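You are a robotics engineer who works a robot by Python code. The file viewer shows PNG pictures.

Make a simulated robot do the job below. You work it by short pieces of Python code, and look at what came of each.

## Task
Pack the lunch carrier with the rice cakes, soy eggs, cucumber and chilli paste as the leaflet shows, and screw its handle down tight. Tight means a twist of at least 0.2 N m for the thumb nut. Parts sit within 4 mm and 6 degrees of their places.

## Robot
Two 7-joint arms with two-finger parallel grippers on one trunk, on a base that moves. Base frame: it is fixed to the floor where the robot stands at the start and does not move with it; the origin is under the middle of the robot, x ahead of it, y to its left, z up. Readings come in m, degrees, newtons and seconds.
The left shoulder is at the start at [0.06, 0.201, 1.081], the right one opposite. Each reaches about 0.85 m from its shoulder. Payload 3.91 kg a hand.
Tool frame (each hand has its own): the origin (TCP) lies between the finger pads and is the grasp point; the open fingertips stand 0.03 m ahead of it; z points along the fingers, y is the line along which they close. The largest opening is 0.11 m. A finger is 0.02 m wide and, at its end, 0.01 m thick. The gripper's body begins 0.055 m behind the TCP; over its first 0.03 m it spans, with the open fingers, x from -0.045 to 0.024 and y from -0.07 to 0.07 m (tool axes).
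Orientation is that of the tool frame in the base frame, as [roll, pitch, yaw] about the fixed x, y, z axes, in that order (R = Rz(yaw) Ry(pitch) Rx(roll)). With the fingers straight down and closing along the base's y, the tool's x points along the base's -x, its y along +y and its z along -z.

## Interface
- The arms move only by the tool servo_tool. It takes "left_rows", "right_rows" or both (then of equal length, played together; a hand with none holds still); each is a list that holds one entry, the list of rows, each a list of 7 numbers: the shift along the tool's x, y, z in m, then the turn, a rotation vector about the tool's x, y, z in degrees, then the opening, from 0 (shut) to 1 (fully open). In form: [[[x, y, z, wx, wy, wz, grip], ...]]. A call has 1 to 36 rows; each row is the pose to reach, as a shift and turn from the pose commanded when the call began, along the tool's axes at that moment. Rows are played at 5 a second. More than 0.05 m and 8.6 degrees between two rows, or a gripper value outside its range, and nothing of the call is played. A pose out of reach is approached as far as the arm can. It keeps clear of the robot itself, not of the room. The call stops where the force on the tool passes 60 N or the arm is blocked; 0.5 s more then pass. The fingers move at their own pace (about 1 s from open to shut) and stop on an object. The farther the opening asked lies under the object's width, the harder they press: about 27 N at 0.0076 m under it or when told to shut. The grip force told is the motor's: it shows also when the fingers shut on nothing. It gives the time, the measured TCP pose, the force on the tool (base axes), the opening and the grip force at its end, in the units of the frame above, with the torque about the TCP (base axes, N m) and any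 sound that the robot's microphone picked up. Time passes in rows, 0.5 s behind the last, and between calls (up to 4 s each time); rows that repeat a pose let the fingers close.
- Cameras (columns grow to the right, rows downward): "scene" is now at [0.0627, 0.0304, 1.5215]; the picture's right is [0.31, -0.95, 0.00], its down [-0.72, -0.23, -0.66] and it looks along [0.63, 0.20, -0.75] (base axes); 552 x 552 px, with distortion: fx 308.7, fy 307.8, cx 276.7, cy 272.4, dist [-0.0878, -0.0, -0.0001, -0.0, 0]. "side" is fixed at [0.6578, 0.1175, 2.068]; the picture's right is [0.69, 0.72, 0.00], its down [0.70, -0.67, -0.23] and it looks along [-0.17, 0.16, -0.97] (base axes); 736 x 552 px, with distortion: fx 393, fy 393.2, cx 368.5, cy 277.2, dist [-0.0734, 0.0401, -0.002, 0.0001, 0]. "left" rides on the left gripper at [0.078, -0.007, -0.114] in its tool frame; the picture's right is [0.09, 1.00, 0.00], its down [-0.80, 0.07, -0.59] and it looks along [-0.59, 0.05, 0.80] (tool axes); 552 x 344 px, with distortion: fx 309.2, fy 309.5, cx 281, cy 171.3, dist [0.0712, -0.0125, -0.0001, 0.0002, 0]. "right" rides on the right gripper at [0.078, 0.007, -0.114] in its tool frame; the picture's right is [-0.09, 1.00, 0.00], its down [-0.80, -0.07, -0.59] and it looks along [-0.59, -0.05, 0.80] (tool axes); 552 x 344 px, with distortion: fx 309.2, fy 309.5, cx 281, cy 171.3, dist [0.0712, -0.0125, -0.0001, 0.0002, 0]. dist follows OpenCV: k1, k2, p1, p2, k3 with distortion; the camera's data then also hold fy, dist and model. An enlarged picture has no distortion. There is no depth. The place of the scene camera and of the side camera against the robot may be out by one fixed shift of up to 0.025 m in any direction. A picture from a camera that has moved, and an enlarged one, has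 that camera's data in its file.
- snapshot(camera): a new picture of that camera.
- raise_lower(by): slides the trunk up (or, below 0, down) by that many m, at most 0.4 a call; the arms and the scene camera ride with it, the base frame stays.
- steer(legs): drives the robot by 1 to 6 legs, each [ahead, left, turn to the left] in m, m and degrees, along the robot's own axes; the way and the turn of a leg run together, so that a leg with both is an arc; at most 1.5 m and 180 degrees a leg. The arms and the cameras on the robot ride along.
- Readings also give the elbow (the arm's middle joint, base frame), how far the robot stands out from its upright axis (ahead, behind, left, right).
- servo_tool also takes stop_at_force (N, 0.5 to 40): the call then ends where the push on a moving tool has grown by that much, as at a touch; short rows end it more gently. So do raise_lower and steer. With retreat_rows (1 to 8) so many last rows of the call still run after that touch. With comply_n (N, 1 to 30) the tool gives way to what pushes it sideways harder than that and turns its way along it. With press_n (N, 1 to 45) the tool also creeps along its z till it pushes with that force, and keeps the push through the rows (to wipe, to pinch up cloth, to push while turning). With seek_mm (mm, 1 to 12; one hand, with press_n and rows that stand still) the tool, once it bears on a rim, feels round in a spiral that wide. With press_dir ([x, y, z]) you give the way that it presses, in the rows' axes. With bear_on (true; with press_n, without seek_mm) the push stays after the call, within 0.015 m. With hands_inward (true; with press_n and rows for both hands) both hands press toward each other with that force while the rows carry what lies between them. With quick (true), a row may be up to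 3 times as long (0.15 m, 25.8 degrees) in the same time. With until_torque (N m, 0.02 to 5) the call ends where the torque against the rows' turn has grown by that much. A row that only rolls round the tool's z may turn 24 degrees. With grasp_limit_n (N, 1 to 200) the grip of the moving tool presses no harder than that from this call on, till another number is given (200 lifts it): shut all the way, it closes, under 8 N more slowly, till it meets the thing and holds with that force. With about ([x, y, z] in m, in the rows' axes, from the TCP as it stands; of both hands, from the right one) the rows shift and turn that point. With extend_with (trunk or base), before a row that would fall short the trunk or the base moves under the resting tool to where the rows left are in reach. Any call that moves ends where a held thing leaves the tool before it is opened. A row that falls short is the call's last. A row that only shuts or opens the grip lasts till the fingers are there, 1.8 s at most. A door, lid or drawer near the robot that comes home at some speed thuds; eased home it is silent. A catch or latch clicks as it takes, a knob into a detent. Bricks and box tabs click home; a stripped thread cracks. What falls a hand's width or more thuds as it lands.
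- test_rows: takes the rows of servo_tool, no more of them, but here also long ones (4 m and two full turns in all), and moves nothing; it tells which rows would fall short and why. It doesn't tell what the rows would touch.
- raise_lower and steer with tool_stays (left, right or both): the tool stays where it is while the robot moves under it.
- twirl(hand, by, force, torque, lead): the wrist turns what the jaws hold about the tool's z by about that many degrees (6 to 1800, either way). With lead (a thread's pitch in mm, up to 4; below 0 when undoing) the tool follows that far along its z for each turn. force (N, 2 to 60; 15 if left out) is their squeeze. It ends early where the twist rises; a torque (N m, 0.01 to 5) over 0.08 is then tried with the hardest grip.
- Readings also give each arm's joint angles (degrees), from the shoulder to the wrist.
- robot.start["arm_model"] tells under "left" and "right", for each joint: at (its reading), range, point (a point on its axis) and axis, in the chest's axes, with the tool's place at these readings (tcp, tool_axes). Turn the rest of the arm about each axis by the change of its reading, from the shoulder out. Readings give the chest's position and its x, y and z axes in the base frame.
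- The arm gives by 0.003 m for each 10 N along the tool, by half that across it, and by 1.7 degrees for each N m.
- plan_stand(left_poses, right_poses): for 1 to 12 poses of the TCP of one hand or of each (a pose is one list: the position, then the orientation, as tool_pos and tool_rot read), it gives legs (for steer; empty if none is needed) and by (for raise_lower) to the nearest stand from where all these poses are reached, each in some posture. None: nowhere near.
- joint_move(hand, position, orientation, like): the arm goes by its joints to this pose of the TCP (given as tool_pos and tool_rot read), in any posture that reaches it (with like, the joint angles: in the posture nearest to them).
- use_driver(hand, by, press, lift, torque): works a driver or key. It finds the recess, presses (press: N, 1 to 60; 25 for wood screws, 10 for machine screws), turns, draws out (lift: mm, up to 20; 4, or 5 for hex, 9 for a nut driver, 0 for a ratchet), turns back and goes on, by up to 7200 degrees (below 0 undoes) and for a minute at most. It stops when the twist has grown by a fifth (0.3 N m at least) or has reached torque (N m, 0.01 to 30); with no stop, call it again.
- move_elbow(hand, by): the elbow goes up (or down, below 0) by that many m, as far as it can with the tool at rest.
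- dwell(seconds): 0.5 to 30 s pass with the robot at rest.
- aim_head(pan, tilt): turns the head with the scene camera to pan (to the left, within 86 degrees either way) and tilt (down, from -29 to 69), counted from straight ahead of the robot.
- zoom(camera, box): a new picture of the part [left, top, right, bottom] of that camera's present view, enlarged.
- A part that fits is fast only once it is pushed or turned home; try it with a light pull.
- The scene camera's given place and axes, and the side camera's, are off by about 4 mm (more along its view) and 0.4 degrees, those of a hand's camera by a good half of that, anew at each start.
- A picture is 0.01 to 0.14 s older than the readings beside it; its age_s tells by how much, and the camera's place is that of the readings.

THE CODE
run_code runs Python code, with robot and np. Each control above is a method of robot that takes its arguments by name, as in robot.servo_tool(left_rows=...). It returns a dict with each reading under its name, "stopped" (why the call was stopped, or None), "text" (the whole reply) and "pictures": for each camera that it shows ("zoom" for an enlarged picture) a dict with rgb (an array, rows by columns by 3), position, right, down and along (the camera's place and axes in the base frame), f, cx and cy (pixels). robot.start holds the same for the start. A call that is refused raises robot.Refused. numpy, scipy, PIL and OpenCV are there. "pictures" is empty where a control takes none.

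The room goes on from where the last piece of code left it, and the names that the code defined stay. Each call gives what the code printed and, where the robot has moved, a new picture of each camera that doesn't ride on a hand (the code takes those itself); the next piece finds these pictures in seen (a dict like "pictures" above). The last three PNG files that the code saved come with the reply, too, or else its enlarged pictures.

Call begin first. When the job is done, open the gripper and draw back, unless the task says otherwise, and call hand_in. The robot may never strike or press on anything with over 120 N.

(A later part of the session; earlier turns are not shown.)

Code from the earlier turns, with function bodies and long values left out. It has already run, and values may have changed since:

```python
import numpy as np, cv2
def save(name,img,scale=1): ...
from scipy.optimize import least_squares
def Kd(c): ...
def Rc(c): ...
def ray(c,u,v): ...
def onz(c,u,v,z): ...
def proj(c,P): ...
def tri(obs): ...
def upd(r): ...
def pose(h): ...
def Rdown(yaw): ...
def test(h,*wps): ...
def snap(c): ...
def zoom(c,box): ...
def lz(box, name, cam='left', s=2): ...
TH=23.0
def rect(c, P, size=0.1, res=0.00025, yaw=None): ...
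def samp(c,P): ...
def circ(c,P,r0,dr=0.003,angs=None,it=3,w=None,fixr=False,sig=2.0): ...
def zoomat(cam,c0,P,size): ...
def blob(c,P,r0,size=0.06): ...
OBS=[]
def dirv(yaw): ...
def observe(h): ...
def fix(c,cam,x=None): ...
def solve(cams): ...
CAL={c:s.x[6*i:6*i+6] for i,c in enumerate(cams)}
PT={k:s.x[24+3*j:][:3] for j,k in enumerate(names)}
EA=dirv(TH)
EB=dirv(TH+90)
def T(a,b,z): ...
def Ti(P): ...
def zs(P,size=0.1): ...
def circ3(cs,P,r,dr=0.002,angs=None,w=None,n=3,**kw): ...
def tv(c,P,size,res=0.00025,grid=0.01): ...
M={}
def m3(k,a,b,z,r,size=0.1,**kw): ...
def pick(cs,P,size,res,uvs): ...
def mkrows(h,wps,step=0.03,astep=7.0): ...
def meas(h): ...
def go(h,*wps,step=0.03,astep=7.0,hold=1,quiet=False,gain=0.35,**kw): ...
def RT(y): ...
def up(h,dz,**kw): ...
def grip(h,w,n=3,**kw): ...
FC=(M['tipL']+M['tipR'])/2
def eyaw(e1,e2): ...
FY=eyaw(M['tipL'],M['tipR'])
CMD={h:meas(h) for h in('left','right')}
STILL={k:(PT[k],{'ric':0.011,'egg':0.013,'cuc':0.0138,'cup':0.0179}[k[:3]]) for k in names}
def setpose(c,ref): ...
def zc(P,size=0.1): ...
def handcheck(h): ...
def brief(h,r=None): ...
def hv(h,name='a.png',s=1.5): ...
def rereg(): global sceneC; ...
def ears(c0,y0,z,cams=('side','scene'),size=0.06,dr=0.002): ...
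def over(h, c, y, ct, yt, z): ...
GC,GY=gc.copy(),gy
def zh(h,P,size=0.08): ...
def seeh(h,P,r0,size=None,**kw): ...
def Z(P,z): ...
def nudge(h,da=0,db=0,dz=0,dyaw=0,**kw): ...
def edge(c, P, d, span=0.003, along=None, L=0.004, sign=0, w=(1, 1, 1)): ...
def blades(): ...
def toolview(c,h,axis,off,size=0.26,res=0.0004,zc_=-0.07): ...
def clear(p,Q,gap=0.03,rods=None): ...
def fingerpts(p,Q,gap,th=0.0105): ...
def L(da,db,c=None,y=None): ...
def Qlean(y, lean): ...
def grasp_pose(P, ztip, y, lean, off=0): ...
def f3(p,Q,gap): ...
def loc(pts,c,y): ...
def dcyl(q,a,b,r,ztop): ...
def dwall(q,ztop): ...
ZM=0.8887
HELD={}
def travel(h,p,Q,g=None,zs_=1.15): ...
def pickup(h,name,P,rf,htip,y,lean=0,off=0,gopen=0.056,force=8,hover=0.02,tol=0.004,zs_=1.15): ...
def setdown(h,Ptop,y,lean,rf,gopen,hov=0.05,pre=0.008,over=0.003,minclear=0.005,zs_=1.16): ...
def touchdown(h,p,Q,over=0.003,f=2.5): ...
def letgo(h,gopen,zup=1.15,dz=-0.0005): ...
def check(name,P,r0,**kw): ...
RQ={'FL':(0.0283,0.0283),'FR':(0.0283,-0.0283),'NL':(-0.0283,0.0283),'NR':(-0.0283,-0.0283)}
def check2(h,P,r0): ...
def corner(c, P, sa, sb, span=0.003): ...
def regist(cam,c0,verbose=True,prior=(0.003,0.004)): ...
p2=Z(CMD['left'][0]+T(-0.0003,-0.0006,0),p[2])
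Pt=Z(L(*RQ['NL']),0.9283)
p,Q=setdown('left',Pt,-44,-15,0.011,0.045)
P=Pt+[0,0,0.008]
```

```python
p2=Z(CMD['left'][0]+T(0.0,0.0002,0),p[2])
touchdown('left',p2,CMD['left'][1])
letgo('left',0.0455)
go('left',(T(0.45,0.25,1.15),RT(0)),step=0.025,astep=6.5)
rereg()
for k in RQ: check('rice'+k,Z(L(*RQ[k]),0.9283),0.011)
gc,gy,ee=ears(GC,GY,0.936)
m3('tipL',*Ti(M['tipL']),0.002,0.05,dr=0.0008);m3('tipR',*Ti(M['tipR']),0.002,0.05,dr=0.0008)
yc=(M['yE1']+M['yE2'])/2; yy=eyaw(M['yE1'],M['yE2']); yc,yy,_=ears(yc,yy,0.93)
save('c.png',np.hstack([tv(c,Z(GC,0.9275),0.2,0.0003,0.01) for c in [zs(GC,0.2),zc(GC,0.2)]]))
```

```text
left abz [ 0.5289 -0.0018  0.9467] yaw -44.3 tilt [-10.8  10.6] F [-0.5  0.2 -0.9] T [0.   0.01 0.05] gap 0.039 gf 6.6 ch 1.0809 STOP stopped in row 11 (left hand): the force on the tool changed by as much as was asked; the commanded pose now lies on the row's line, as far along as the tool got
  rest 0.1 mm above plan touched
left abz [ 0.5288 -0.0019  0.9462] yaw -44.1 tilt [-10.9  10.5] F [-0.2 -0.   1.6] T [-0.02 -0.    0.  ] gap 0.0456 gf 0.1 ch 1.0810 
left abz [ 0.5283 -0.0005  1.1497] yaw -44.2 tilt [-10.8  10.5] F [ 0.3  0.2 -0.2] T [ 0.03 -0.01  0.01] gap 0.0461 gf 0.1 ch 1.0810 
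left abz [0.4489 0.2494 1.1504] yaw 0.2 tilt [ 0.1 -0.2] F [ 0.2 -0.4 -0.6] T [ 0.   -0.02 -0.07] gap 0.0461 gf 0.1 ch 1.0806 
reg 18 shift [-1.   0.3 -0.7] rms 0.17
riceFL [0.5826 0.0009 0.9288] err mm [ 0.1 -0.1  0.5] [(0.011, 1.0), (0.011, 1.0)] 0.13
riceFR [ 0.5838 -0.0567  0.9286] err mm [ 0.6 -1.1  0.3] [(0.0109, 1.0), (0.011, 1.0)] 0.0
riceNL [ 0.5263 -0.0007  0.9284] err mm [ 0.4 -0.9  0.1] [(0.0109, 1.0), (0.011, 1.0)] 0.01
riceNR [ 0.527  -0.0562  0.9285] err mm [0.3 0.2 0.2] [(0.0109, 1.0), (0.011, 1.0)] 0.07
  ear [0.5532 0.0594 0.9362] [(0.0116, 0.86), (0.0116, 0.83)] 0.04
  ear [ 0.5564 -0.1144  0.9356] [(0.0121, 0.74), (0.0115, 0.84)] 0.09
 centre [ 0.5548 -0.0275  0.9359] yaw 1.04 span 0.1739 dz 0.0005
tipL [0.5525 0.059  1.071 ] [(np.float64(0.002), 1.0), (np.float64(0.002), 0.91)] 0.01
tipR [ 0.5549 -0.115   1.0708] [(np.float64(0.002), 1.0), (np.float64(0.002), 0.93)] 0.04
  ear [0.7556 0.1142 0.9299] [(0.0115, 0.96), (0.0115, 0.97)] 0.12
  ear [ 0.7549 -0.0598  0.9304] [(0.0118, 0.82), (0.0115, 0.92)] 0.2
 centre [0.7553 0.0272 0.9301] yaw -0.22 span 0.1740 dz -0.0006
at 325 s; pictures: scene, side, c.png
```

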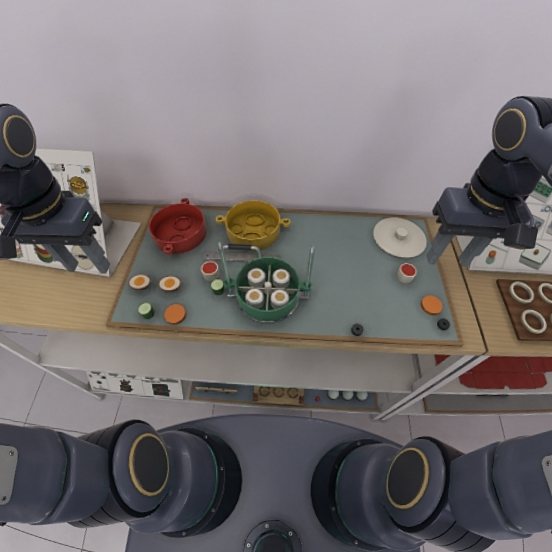

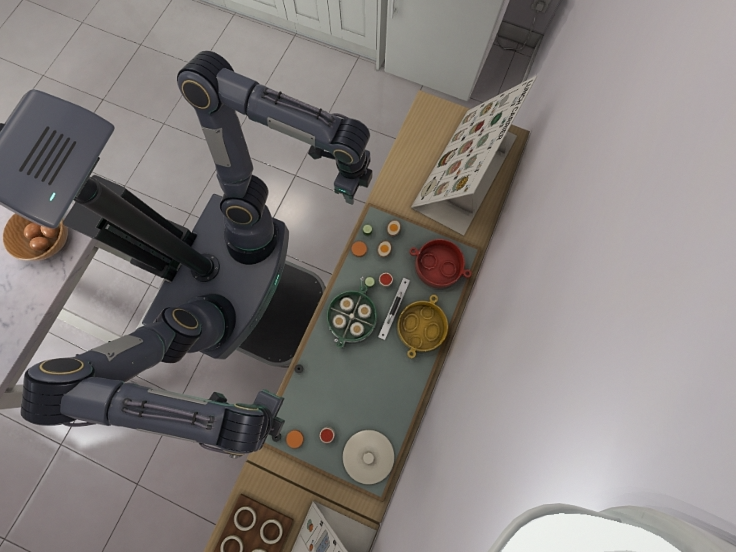

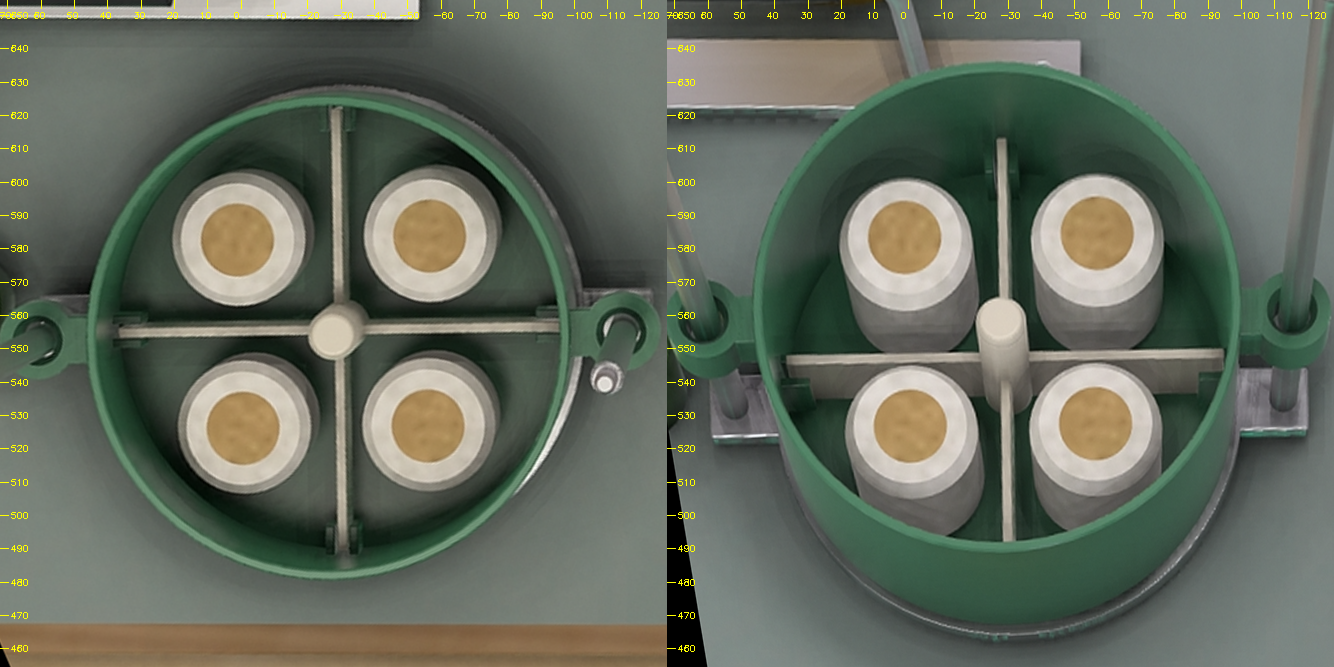

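```python
GC,GY=(GC+gc)/2,0.85
def rimgrip(c,y,phi):
    p=Z(c-0.0704*dirv(TH+y+phi),0.9415); return p,RT(y+phi-90)
for k in('yE1','yE2'): STILL.pop(k,None)
pg,Qg=rimgrip(yc,yy,35)
pf,Qf=rimgrip(FC,FY,35); print([clear(Z(pf,z),Qf,0.02) for z in(0.99,1.02,1.05)],clear(pg,Qg,0.02))
go('left',(T(0.42,0.28,1.16),RT(0)),quiet=True)
travel('right',pg,Qg,0.022/0.11)
go('right',(pg+[0,0,0.045],Qg),step=0.015,hold=3,grasp_limit_n=200)
c=hv('right'); 
cz=zh('right',Z(yc,0.9335),0.16); P1,r,e,fr=circ(cz,Z(yc,0.9335),0.0719,0.002,angs=np.arange(0,360,3)); print(Ti(P1),r,fr)
save('b.png',np.hstack([tv(c,Z(yc,0.9335),0.22,0.0004,0.02) for c in [zs(yc,0.24),zc(yc,0.24),cz]]))
```

```text
[(0.0207, 'box'), (0.021, 'box'), (0.0378, 'box')] (0.0618, 'cam')
right abz [ 0.6956 -0.0133  0.9851] yaw -55.0 tilt [-0.2 -0.3] F [ 0.   0.3 -0.3] T [-0.04 -0.01 -0.01] gap 0.0221 gf 0.1 ch 1.0805 
[0.7539 0.0283 0.9335] 0.07154094133301526 0.8166666666666667
at 334 s; pictures: scene, side, a.png, b.png
```

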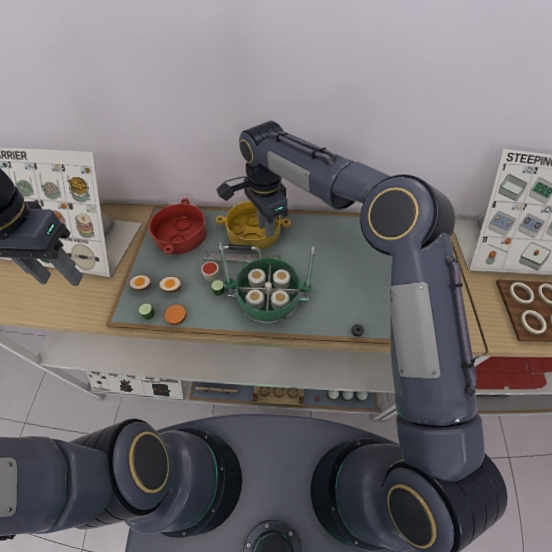

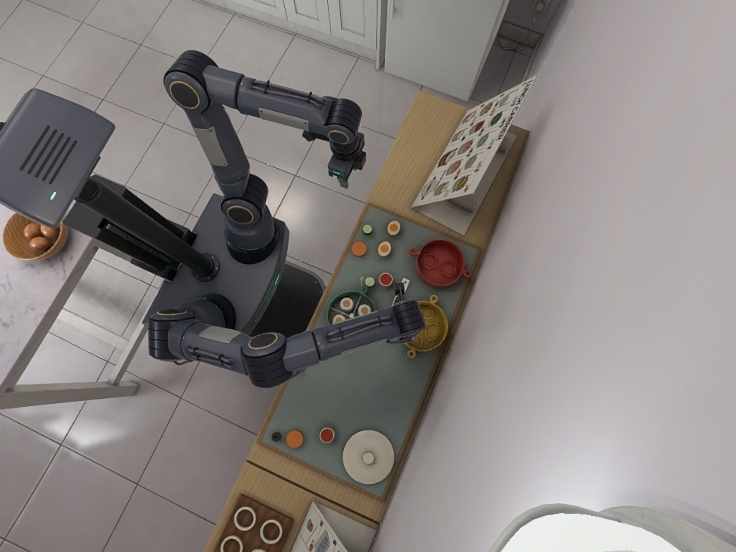

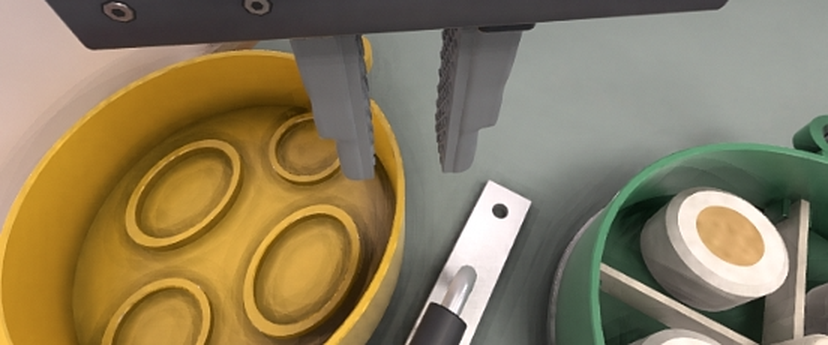

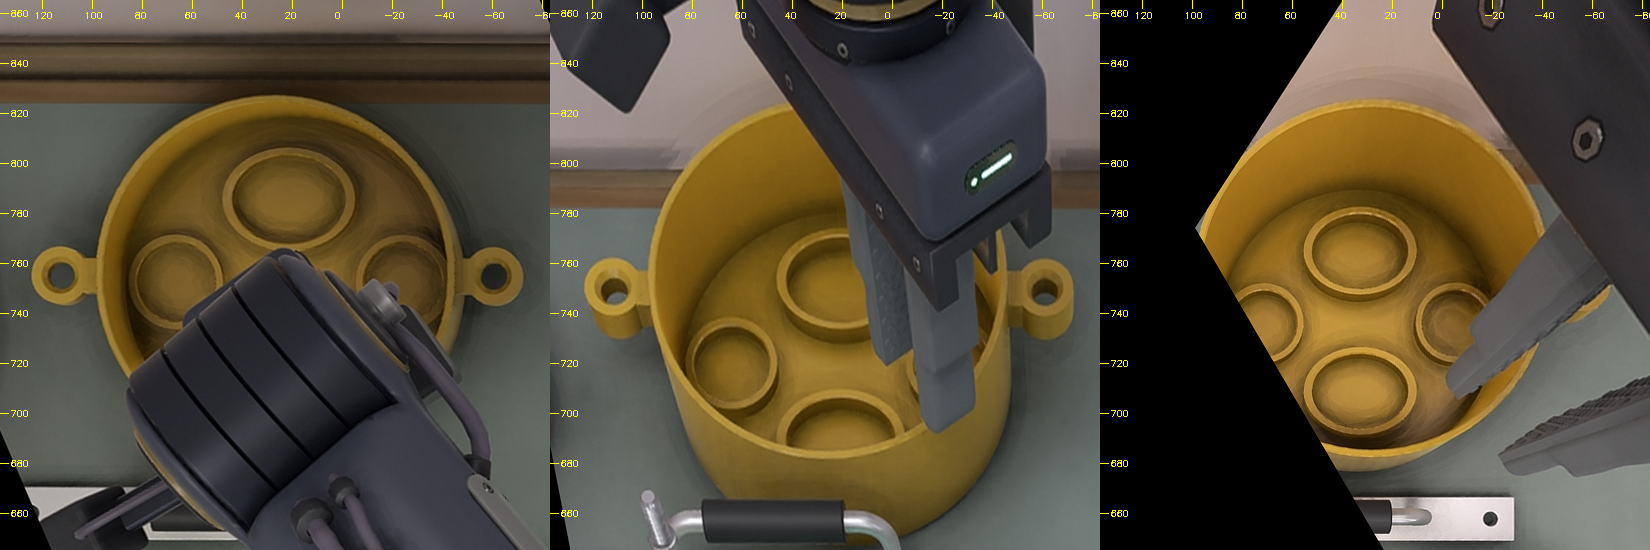

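```python
r=go('right',(pg,Qg),step=0.005,hold=2,stop_at_force=4)
assert not r['stopped']
go('right',(pg,Qg,0.008/0.11),hold=2); grip('right',0,3)
up('right',0.03,step=0.008,hold=3)
rereg(); y1,yy1,_=ears(yc,yy,0.96)
hv('right')
```

```text
right abz [ 0.6964 -0.0133  0.9422] yaw -55.5 tilt [0.2 0.4] F [0.4 0.4 0.1] T [-0.   -0.01  0.03] gap 0.0221 gf 0.0 ch 1.0805 
right abz [ 0.6971 -0.0132  0.9418] yaw -55.5 tilt [ 0.1 -0.3] F [0.2 0.2 0.2] T [ 0.03 -0.01  0.02] gap 0.008 gf 0.3 ch 1.0805 
right abz [ 0.6977 -0.0136  0.941 ] yaw -55.3 tilt [ 0.1 -0.3] F [ 1.  -0.6 -0.2] T [-0.02 -0.08 -0.11] gap 0.0041 gf 27.1 ch 1.0805 
right abz [ 0.6962 -0.0132  0.9718] yaw -55.0 tilt [-0.2 -0.5] F [-0.1 -0.1 -1.8] T [-0.06  0.08  0.  ] gap 0.0041 gf 27.1 ch 1.0803 
reg 11 shift [-0.4 -0.2  2.2] rms 0.18
  ear [0.7521 0.1146 0.9595] [(0.0115, 0.92), (0.0114, 0.96)] 0.08
  ear [ 0.7541 -0.0595  0.9602] [(0.0119, 0.82), (0.0116, 0.73)] 0.16
 centre [0.7531 0.0275 0.9598] yaw 0.68 span 0.1741 dz -0.0007
at 340 s; pictures: scene, side, a.png
```

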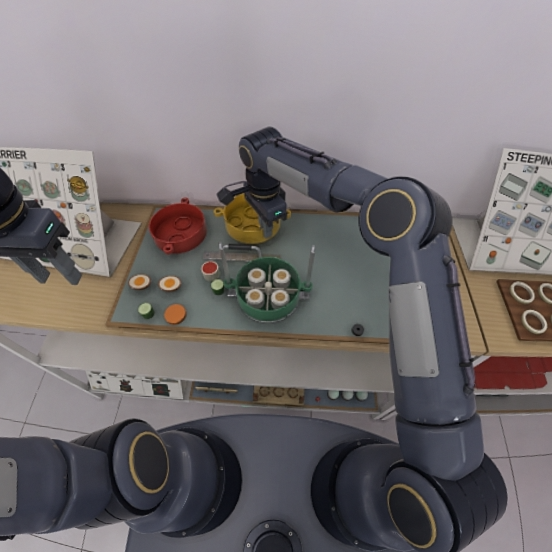

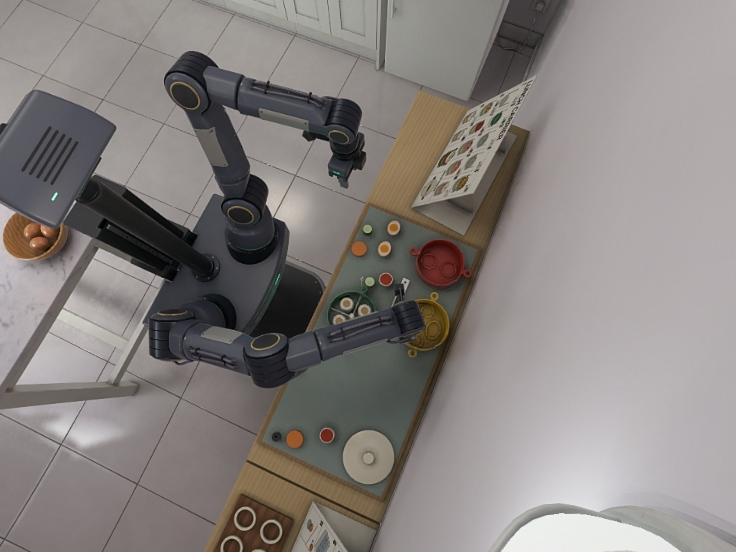

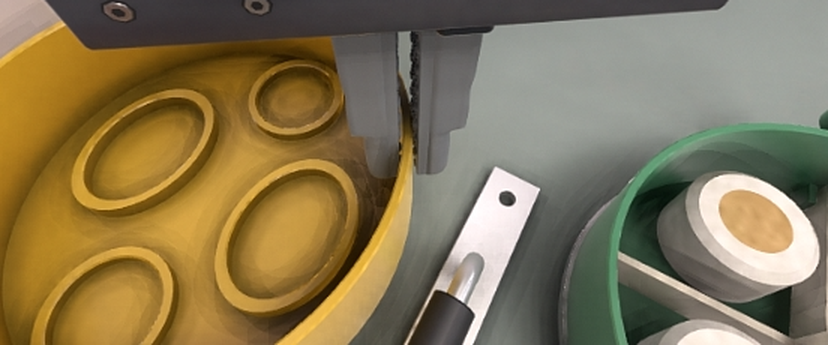

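```python
FC=Z((M['tipL']+M['tipR'])/2,0.8945); FY=eyaw(M['tipL'],M['tipR'])
pn,Qn=over('right',y1,yy1,FC,FY,1.15); Qn=RT(-55+FY-yy1)
go('right',(Z(CMD['right'][0],1.15),),step=0.015,hold=1)
go('right',(pn,Qn),step=0.015,hold=2)
go('right',(Z(pn,1.105),Qn),step=0.005,hold=2,stop_at_force=3)
rereg(); y2,yy2,ee=ears(FC,FY,1.092)
save('a.png',np.vstack([np.hstack([tv(f(P,0.08),P,0.06,0.00015,0.005) for P in ee]) for f in(zs,zc)]))
```

```text
right abz [ 0.6974 -0.0143  1.1493] yaw -55.1 tilt [-0.2 -0.5] F [ 0.2  0.5 -1.4] T [-0.08  0.11  0.01] gap 0.0041 gf 27.0 ch 1.0803 
right abz [ 0.4971 -0.0702  1.1482] yaw -55.0 tilt [0.  0.1] F [-0.5 -0.2 -2.4] T [-0.11  0.15  0.02] gap 0.0041 gf 27.3 ch 1.0780 
right abz [ 0.4976 -0.069   1.1044] yaw -55.0 tilt [0.  0.1] F [ 0.1  0.1 -2.2] T [-0.09  0.08  0.01] gap 0.0041 gf 27.4 ch 1.0784 
reg 15 shift [-0.3  0.3 -1.9] rms 0.18
  ear [0.5529 0.0588 1.0933] [(0.0115, 0.94), (0.0115, 0.88)] 0.06
  ear [ 0.5559 -0.1151  1.0899] [(0.012, 0.89), (0.0111, 0.67)] 0.11
 centre [ 0.5544 -0.0281  1.0916] yaw 0.98 span 0.1739 dz 0.0034
at 348 s; pictures: scene, side, a.png
```

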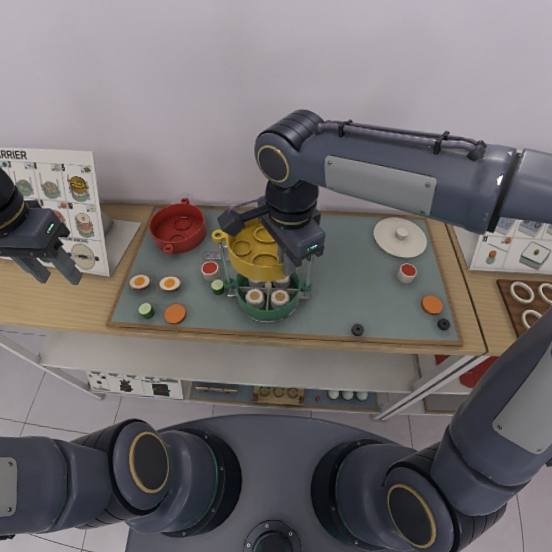

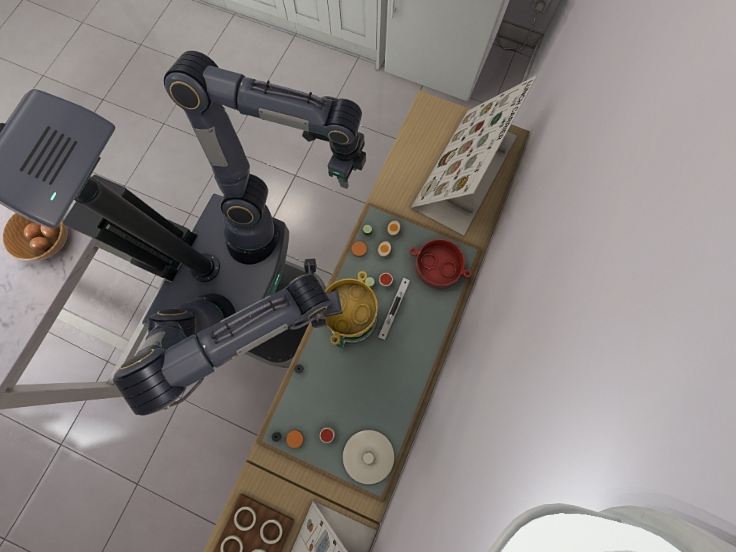

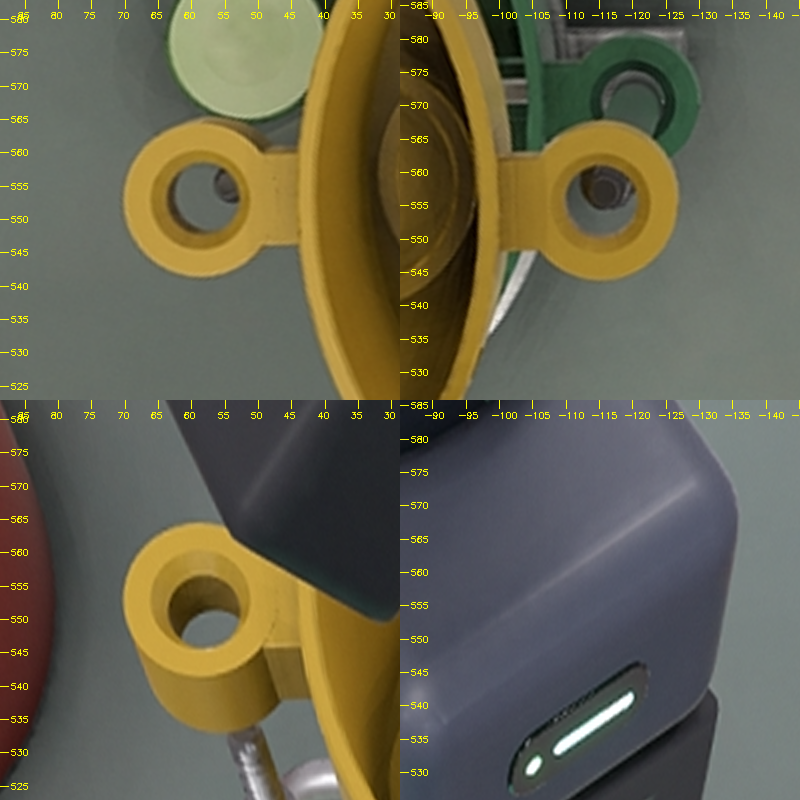

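```python
nudge('right',-0.0005,0.0001,-0.006)
for z in(1.065,1.02,1.002):
    r=go('right',(Z(CMD['right'][0],z),),step=0.005,hold=2,stop_at_force=4,gain=0)
    assert not r['stopped']
r=go('right',(Z(CMD['right'][0],0.986),),step=0.001,hold=2,stop_at_force=3,gain=0)
rereg(); save('a.png',zc(Z(FC,0.96),0.24)['rgb'],1.5)
```

```text
right abz [ 0.4961 -0.068   1.0986] yaw -55.0 tilt [0.  0.1] F [-0.6  1.  -1.6] T [-0.05  0.13 -0.03] gap 0.0041 gf 26.8 ch 1.0784 
right abz [ 0.497  -0.0668  1.0649] yaw -55.0 tilt [0.1 0.2] F [-0.4 -1.5 -1.4] T [-0.05  0.1  -0.05] gap 0.0041 gf 27.0 ch 1.0784 
right abz [ 0.4978 -0.0668  1.0195] yaw -55.0 tilt [0.  0.3] F [-0.  -0.1 -1.9] T [-0.1   0.13  0.01] gap 0.0041 gf 26.7 ch 1.0784 
right abz [ 0.4976 -0.067   1.0014] yaw -55.0 tilt [0.  0.3] F [-0.1  0.  -1.7] T [-0.04  0.07  0.03] gap 0.0041 gf 26.8 ch 1.0784 
right abz [ 0.4974 -0.0672  0.9935] yaw -55.1 tilt [0.2 0.2] F [ 0.5 -0.  -1.4] T [-0.07  0.11 -0.01] gap 0.0041 gf 27.5 ch 1.0784 STOP stopped in row 10 (right hand): the force on the tool changed by as much as was asked; the commanded pose now lies on the row's line, as far along as the tool got
reg 13 shift [ 0.3 -0.3  0. ] rms 0.18
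at 358 s; pictures: scene, side, a.png
```

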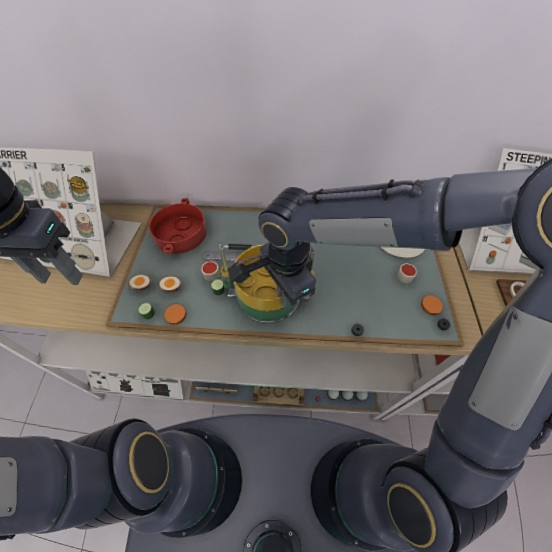

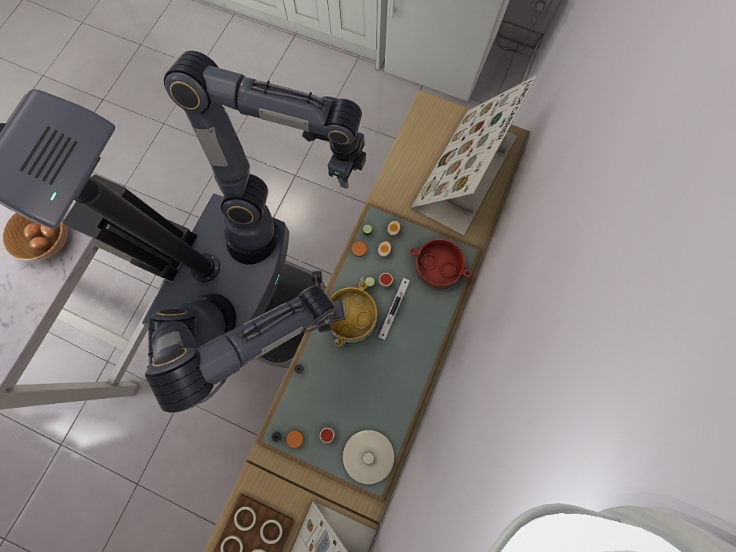

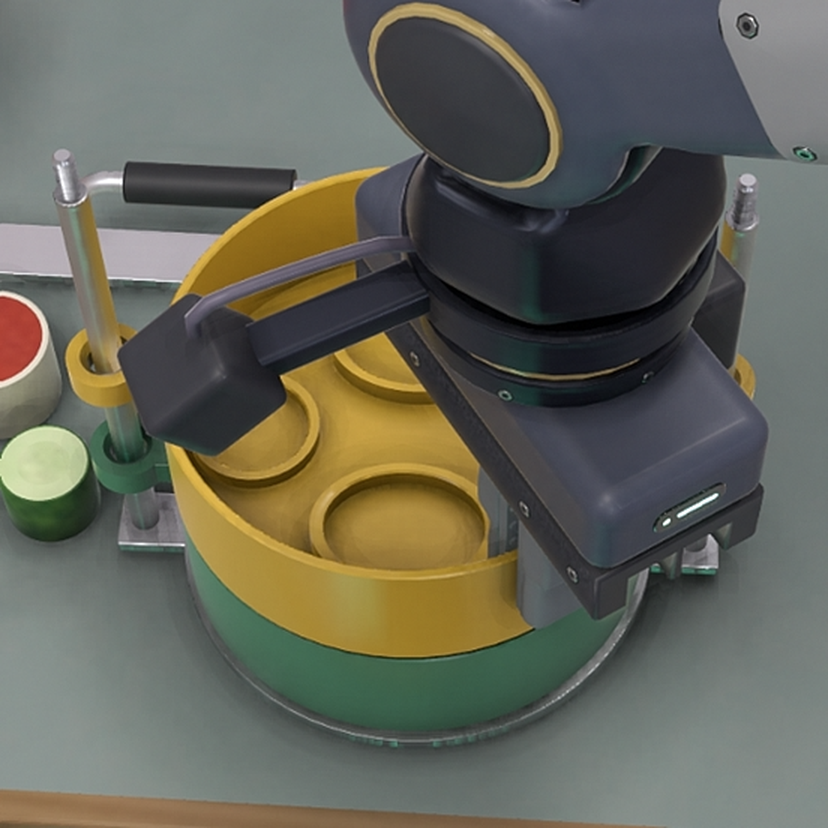

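```python
letgo('right',0.02,dz=-0.001)
go('right',(T(0.50,-0.33,1.16),RT(-20)),step=0.025,astep=6.5)
rereg(); YC,YY,ee=ears(FC,FY,0.981)
m3('tipL',*Ti(M['tipL']),0.002,0.05,dr=0.0008);m3('tipR',*Ti(M['tipR']),0.002,0.05,dr=0.0008)
m3('yrim',*Ti(Z(YC,0.9845)),0.0719,0.2,dr=0.001)
cs=[zs(YC,0.17),zc(YC,0.17)]
save('c.png',np.hstack([tv(c,Z(YC,0.951),0.16,0.0002,0.01) for c in cs]))
```

```text
right abz [ 0.4979 -0.0676  0.993 ] yaw -55.1 tilt [-0.   0.2] F [-0.3 -0.2  0.3] T [0. 0. 0.] gap 0.0205 gf 0.0 ch 1.0784 
right abz [ 0.4981 -0.068   1.15  ] yaw -55.1 tilt [-0.   0.2] F [-0.7 -0.6  0.7] T [-0.03 -0.01  0.02] gap 0.0205 gf 0.1 ch 1.0784 
right abz [ 0.5008 -0.3312  1.1613] yaw -19.9 tilt [0.  0.1] F [-0.1  0.  -0.6] T [-0.01 -0.01  0.02] gap 0.0205 gf 0.1 ch 1.0797 
reg 16 shift [ 0.4  0.5 -0.1] rms 0.18
  ear [0.5531 0.0599 0.9824] [(0.0115, 0.74), (0.0116, 0.86)] 0.02
  ear [ 0.556  -0.114   0.9818] [(0.012, 0.78), (0.0115, 0.89)] 0.23
 centre [ 0.5546 -0.027   0.9821] yaw 0.98 span 0.1739 dz 0.0006
tipL [0.5525 0.0591 1.0709] [(np.float64(0.002), 1.0), (np.float64(0.002), 0.92)] 0.02
tipR [ 0.5549 -0.1149  1.0708] [(np.float64(0.002), 1.0), (np.float64(0.002), 0.92)] 0.07
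yrim [ 0.5543 -0.0271  0.9858] [(np.float64(0.0717), 0.96), (np.float64(0.072), 0.93)] 0.07
at 367 s; pictures: scene, side, c.png
```

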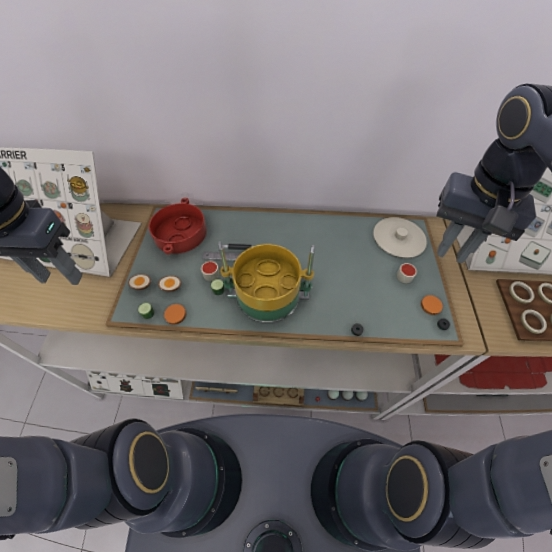

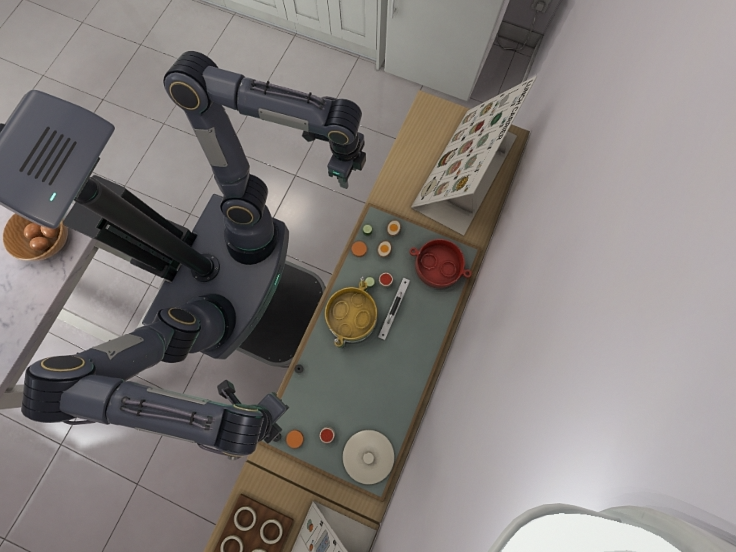

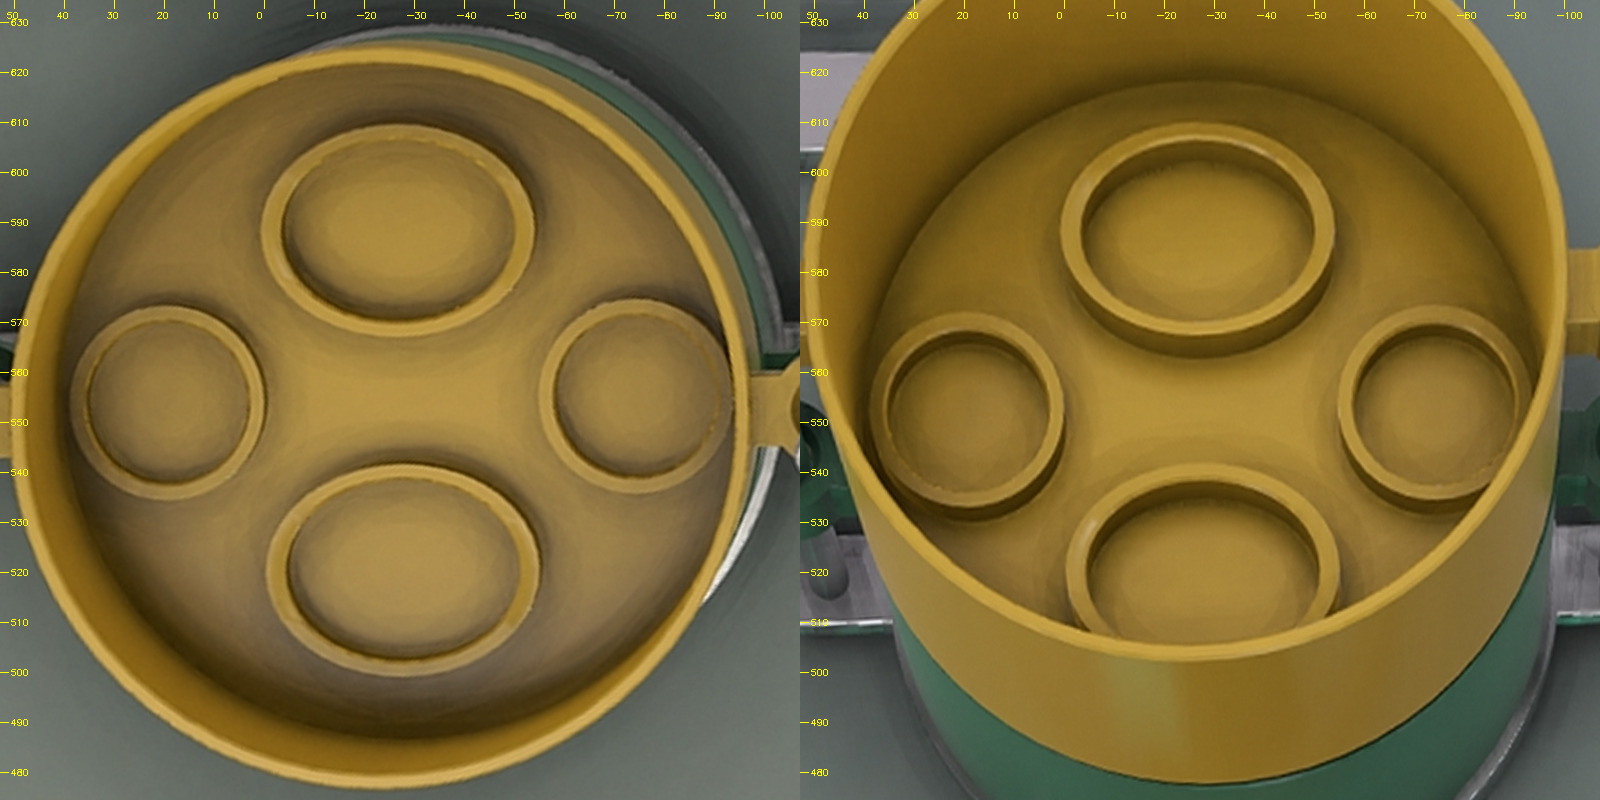

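```python
YC=Z((YC+M['yrim'])/2,0.945)
def body3(p,Q):
    pts=[]
    def box(lo,hi,n=4):
        for x in np.linspace(lo[0],hi[0],n):
            for y in np.linspace(lo[1],hi[1],n+2):
                for z in(lo[2],hi[2]): pts.append([x,y,z])
    box([-0.024,-0.056,-0.102],[0.024,0.056,-0.055],6); box([-0.046,-0.022,-0.105],[0,0.022,-0.055]); box([0.064,-0.025,-0.15],[0.102,0.025,-0.104])
    return p+Q.apply(pts)
def obst(pts,obs):
    q=np.stack([pts@EA,pts@EB,pts[:,2]],-1); d={k:dcyl(q,*v) for k,v in obs.items()}; k=min(d,key=d.get); return round(float(d[k]),4),k
def pickclear(P,htip,y,lean,gap,obs,off=0):
    p,Q=grasp_pose(P,ZM+htip,y,lean,off)
    a=obst(np.vstack([f3(p,Q,gap),body3(p,Q)]),obs); b=min(clear(p+[0,0,d],Q,gap) for d in np.arange(0,0.16,0.02)); return min(a,b)
def placeclear(P,ztip,y,lean,gap,C,zrim,inner,off=0):
    p,Q=grasp_pose(P,ztip,y,lean,off); fp=f3(p,Q,gap); q=loc(fp,C,0)
    a=(round(float(dwall(q,zrim)),4),'wall'); b=min(clear(p+[0,0,d],Q,gap) for d in np.arange(0,0.12,0.02))
    c=(round(float(body3(p,Q)[:,2].min()-zrim),4),'rim')
    return min(a,b,c,obst(fp,inner) if inner else a)
OB={'cupA':(0.6029,0.1154,0.0205,0.9175),'tier':(0.5546,-0.0275,0.074,0.987),'ear':(0.5528,0.0595,0.012,0.983),'capA':(0.4874,0.1772,0.024,0.898),'eggB':(0.5607,0.2055,0.027,0.907)}
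for lean in(10,15,20,25,30):
    best=sorted([(pickclear(PT['cucB'],0.010,y,lean,0.040,OB),y) for y in range(-160,-40,5)],reverse=True)[:2]
    print('pick lean',lean,best)
    for nm,s_ in(('left',1),('right',-1)):
        P=L(0,0.047*s_,YC,YY)
        best=sorted([(placeclear(P,0.955,y,lean,0.035,YC,0.9858,None),y) for y in range(-135,136,5)],reverse=True)[:3]
        print('    place',nm,best)
c=zc(PT['eggB']+T(-0.02,0.03,0),0.13); save('a.png',c['rgb'],1.6)
```

```text
pick lean 10 [((0.0, 'tier'), -160), ((0.0, 'cupA'), -45)]
    place left [((0.0041, 'box'), 90), ((0.004, 'box'), 95), ((0.0039, 'box'), 85)]
    place right [((0.0045, 'cam'), -90), ((0.0042, 'cam'), -85), ((0.0037, 'cam'), -95)]
pick lean 15 [((0.0046, 'cupA'), -115), ((0.0043, 'box'), -120)]
    place left [((0.0015, 'wall'), 105), ((0.0009, 'wall'), 75), ((0.0001, 'wall'), 110)]
    place right [((0.0015, 'wall'), -75), ((0.0009, 'wall'), -105), ((0.0001, 'wall'), -70)]
pick lean 20 [((0.0081, 'cupA'), -130), ((0.0066, 'cupA'), -125)]
    place left [((0.0017, 'wall'), 105), ((0.0012, 'wall'), 75), ((0.0003, 'wall'), 110)]
    place right [((0.0017, 'wall'), -75), ((0.0012, 'wall'), -105), ((0.0003, 'wall'), -70)]
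pick lean 25 [((0.0068, 'ear'), -135), ((0.0056, 'cupA'), -130)]
    place left [((0.002, 'wall'), 105), ((0.0014, 'wall'), 75), ((0.0006, 'wall'), 110)]
    place right [((0.002, 'wall'), -75), ((0.0014, 'wall'), -105), ((0.0006, 'wall'), -70)]
pick lean 30 [((0.0053, 'ear'), -140), ((0.0053, 'cupA'), -135)]
    place left [((0.0023, 'wall'), 105), ((0.0017, 'wall'), 75), ((0.0009, 'wall'), 110)]
    place right [((0.0023, 'cam'), -75), ((0.0017, 'wall'), -105), ((0.0009, 'wall'), -70)]
at 367 s; pictures: a.png
```

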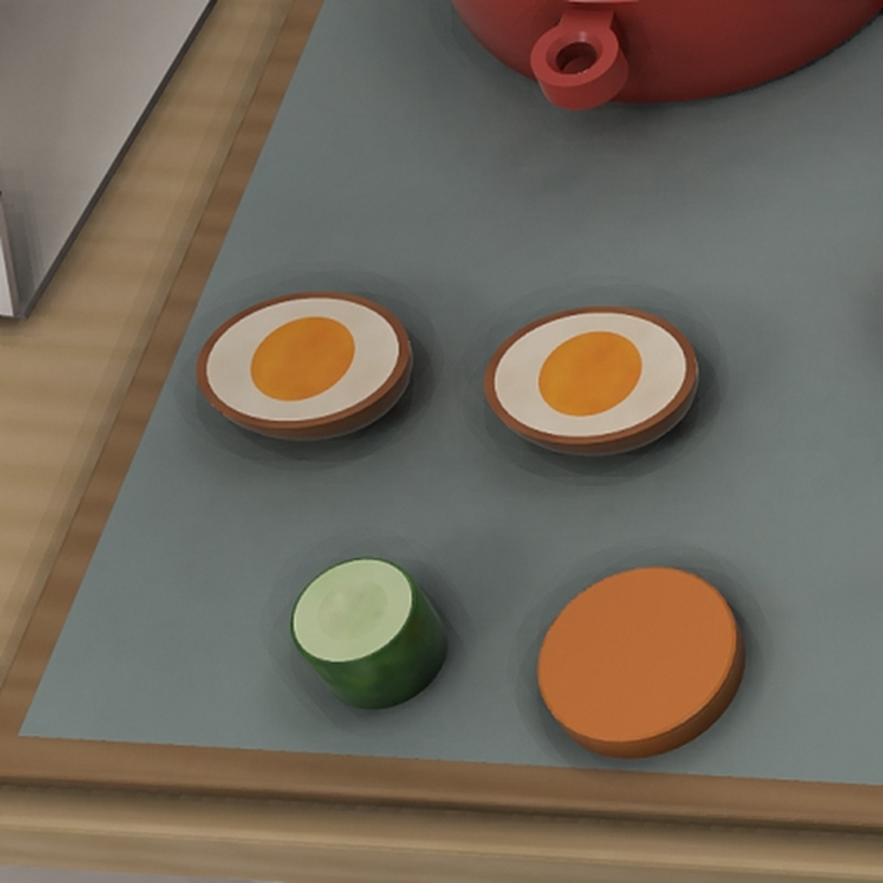

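```python
for lean in(0,-5,-10,-15):
    print(lean,placeclear(L(0,0.047,YC,YY),0.954,-89,lean,0.035,YC,0.9858,None),placeclear(L(0,-0.047,YC,YY),0.954,91,lean,0.035,YC,0.9858,None))
PTS=dict(PT); PTS.update({k:v[0] for k,v in STILL.items()})
def logobs(h):
    c0=snap(h); cf=fix(c0,h); n=0
    for k,(P,r0) in STILL.items():
        if k[:3] not in('egg','cuc','cup','cap'): continue
        if (P-cf['position'])@cf['along']<0.05: continue
        u,v=proj(cf,P)[0]
        if not(25<u<527 and 25<v<185): continue
        raw=zoomat(h,cf,P,0.08); cz=fix(raw,h)
        P1,r,e,fr=circ(cz,blob(cz,P,r0,size=2*r0+0.02),r0,0.0015)
        if fr>0.92 and abs(r-r0)<0.0007: OBS.append((h,None,raw,k,proj(cz,P1)[0])); n+=1; print(k,np.round(Ti(P1-P)[:2]*1000,1),end=' ')
    print()
travel('left',T(0.52,0.22,1.0),RT(0),0.11/0.11)
for a,b,z,y in[(0.52,0.23,0.99,0),(0.53,0.23,0.975,40),(0.53,0.24,0.975,-40),(0.52,0.245,0.975,-89)]:
    assert clear(T(a,b,z),RT(y),0.11)[0]>0.03
    go('left',(T(a,b,z),RT(y)),step=0.015,astep=6,hold=3,quiet=True); logobs('left')
obs=[o for o in OBS if o[0]=='left']
def res(x):
    out=[]
    for cam,tp,c,k,uv in obs:
        cc=fix(c,cam,x); w=ray(cc,*uv); v=PTS[k]-cc['position']; e=(v-w*(v@w))@Rc(cc); out+=[e[0]*1000,e[1]*1000]
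    return np.array(out)
print('before',np.sqrt(np.mean(res(CAL['left'])**2)))
s=least_squares(res,CAL['left'],loss='soft_l1',f_scale=0.7,x_scale=0.001); print(s.x[:3]*1000,np.degrees(s.x[3:]),np.sqrt(np.mean(s.fun**2)))
CAL['left']=s.x; hv('left')
```

```text
0 (0.004, 'wall') (0.004, 'wall')
-5 (0.0059, 'wall') (0.0059, 'wall')
-10 (0.006, 'wall') (0.006, 'wall')
-15 (0.0061, 'wall') (0.0061, 'wall')
eggA [-1.4 -0.8] eggB [-1.5 -0.9] cucA [-1.9 -0.8] cucB [-1.5 -1.4] 
eggA [-0.7 -1.9] eggB [-1.1 -2.1] cucA [-1.2 -2.1] 
eggA [-0.4  0.6] eggB [-0.5  0.7] cucA [-0.5  0.9] capA [-0.4  1.3] 
eggA [0.6 2.9] eggB [0.4 3.2] cucA [0.9 3. ] capA [0.9 3.6] 
before 0.8549563036126192
[-0.3591  0.6364 -0.6015] [ 0.044  -0.1925  0.0524] 0.5977200794829612
at 379 s; pictures: scene, side, a.png
```

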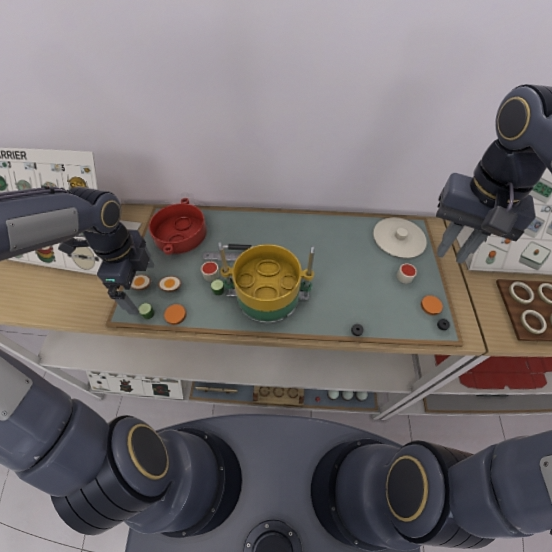

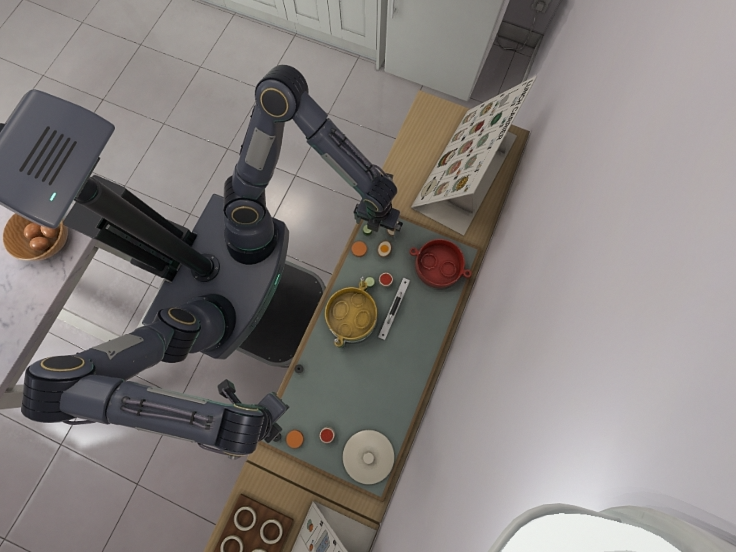

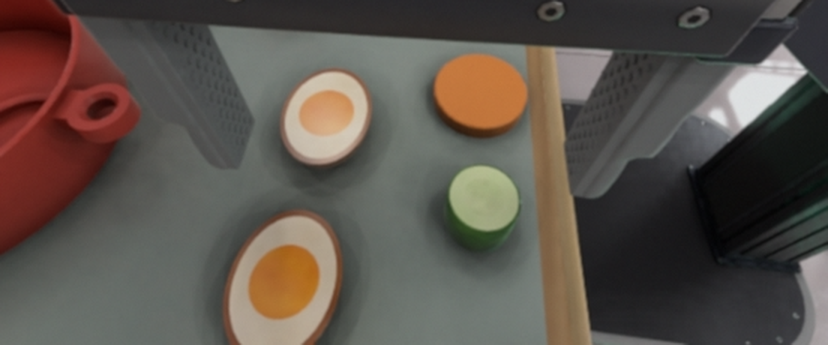

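```python
print(pickclear(PT['cucA'],0.009,-80,-8,0.044,{'capA':OB['capA'],'eggB':OB['eggB'],'eggA':(0.5606,0.2805,0.027,0.907)}))
pickup('left','cucA',PT['cucA'],0.0138,0.009,-80,-8,0,gopen=0.044,zs_=0.975)
```

```text
(0.0218, 'eggA')
rod clearance (0.1235, 'box')
left abz [0.4879 0.2385 0.9608] yaw -80.1 tilt [-1.6  7.7] F [0.1 0.1 0.1] T [0.03 0.01 0.  ] gap 0.0685 gf 0.1 ch 1.0808 
  hand sees [0.4873 0.2433 0.9111] d [-0.1  0.8] r 0.0138 q 1.00
left abz [0.4882 0.2387 0.9268] yaw -80.1 tilt [-1.4  7.8] F [-0.2 -0.   0.1] T [-0.02  0.02 -0.03] gap 0.0439 gf 0.0 ch 1.0810 
  hand sees [0.4877 0.2427 0.9111] d [0.2 0.2] r 0.0138 q 0.99
left abz [0.4878 0.2385 0.9272] yaw -80.2 tilt [-1.7  7.8] F [-0.   0.1 -0. ] T [-0.   -0.01  0.  ] gap 0.0291 gf 7.1 ch 1.0810 
left abz [0.4882 0.2385 0.9568] yaw -80.2 tilt [-1.7  7.8] F [-0.6  0.   0. ] T [ 0.02 -0.01  0.01] gap 0.0291 gf 6.6 ch 1.0810 
  hand sees [0.4869 0.2435 0.9411] d [-0.6  1. ] r 0.0139 q 0.84
  in hand [0.0029 0.0001 0.0165] ideal [ 0.0018 -0.      0.0165]
at 390 s; pictures: scene, side, a.png
```

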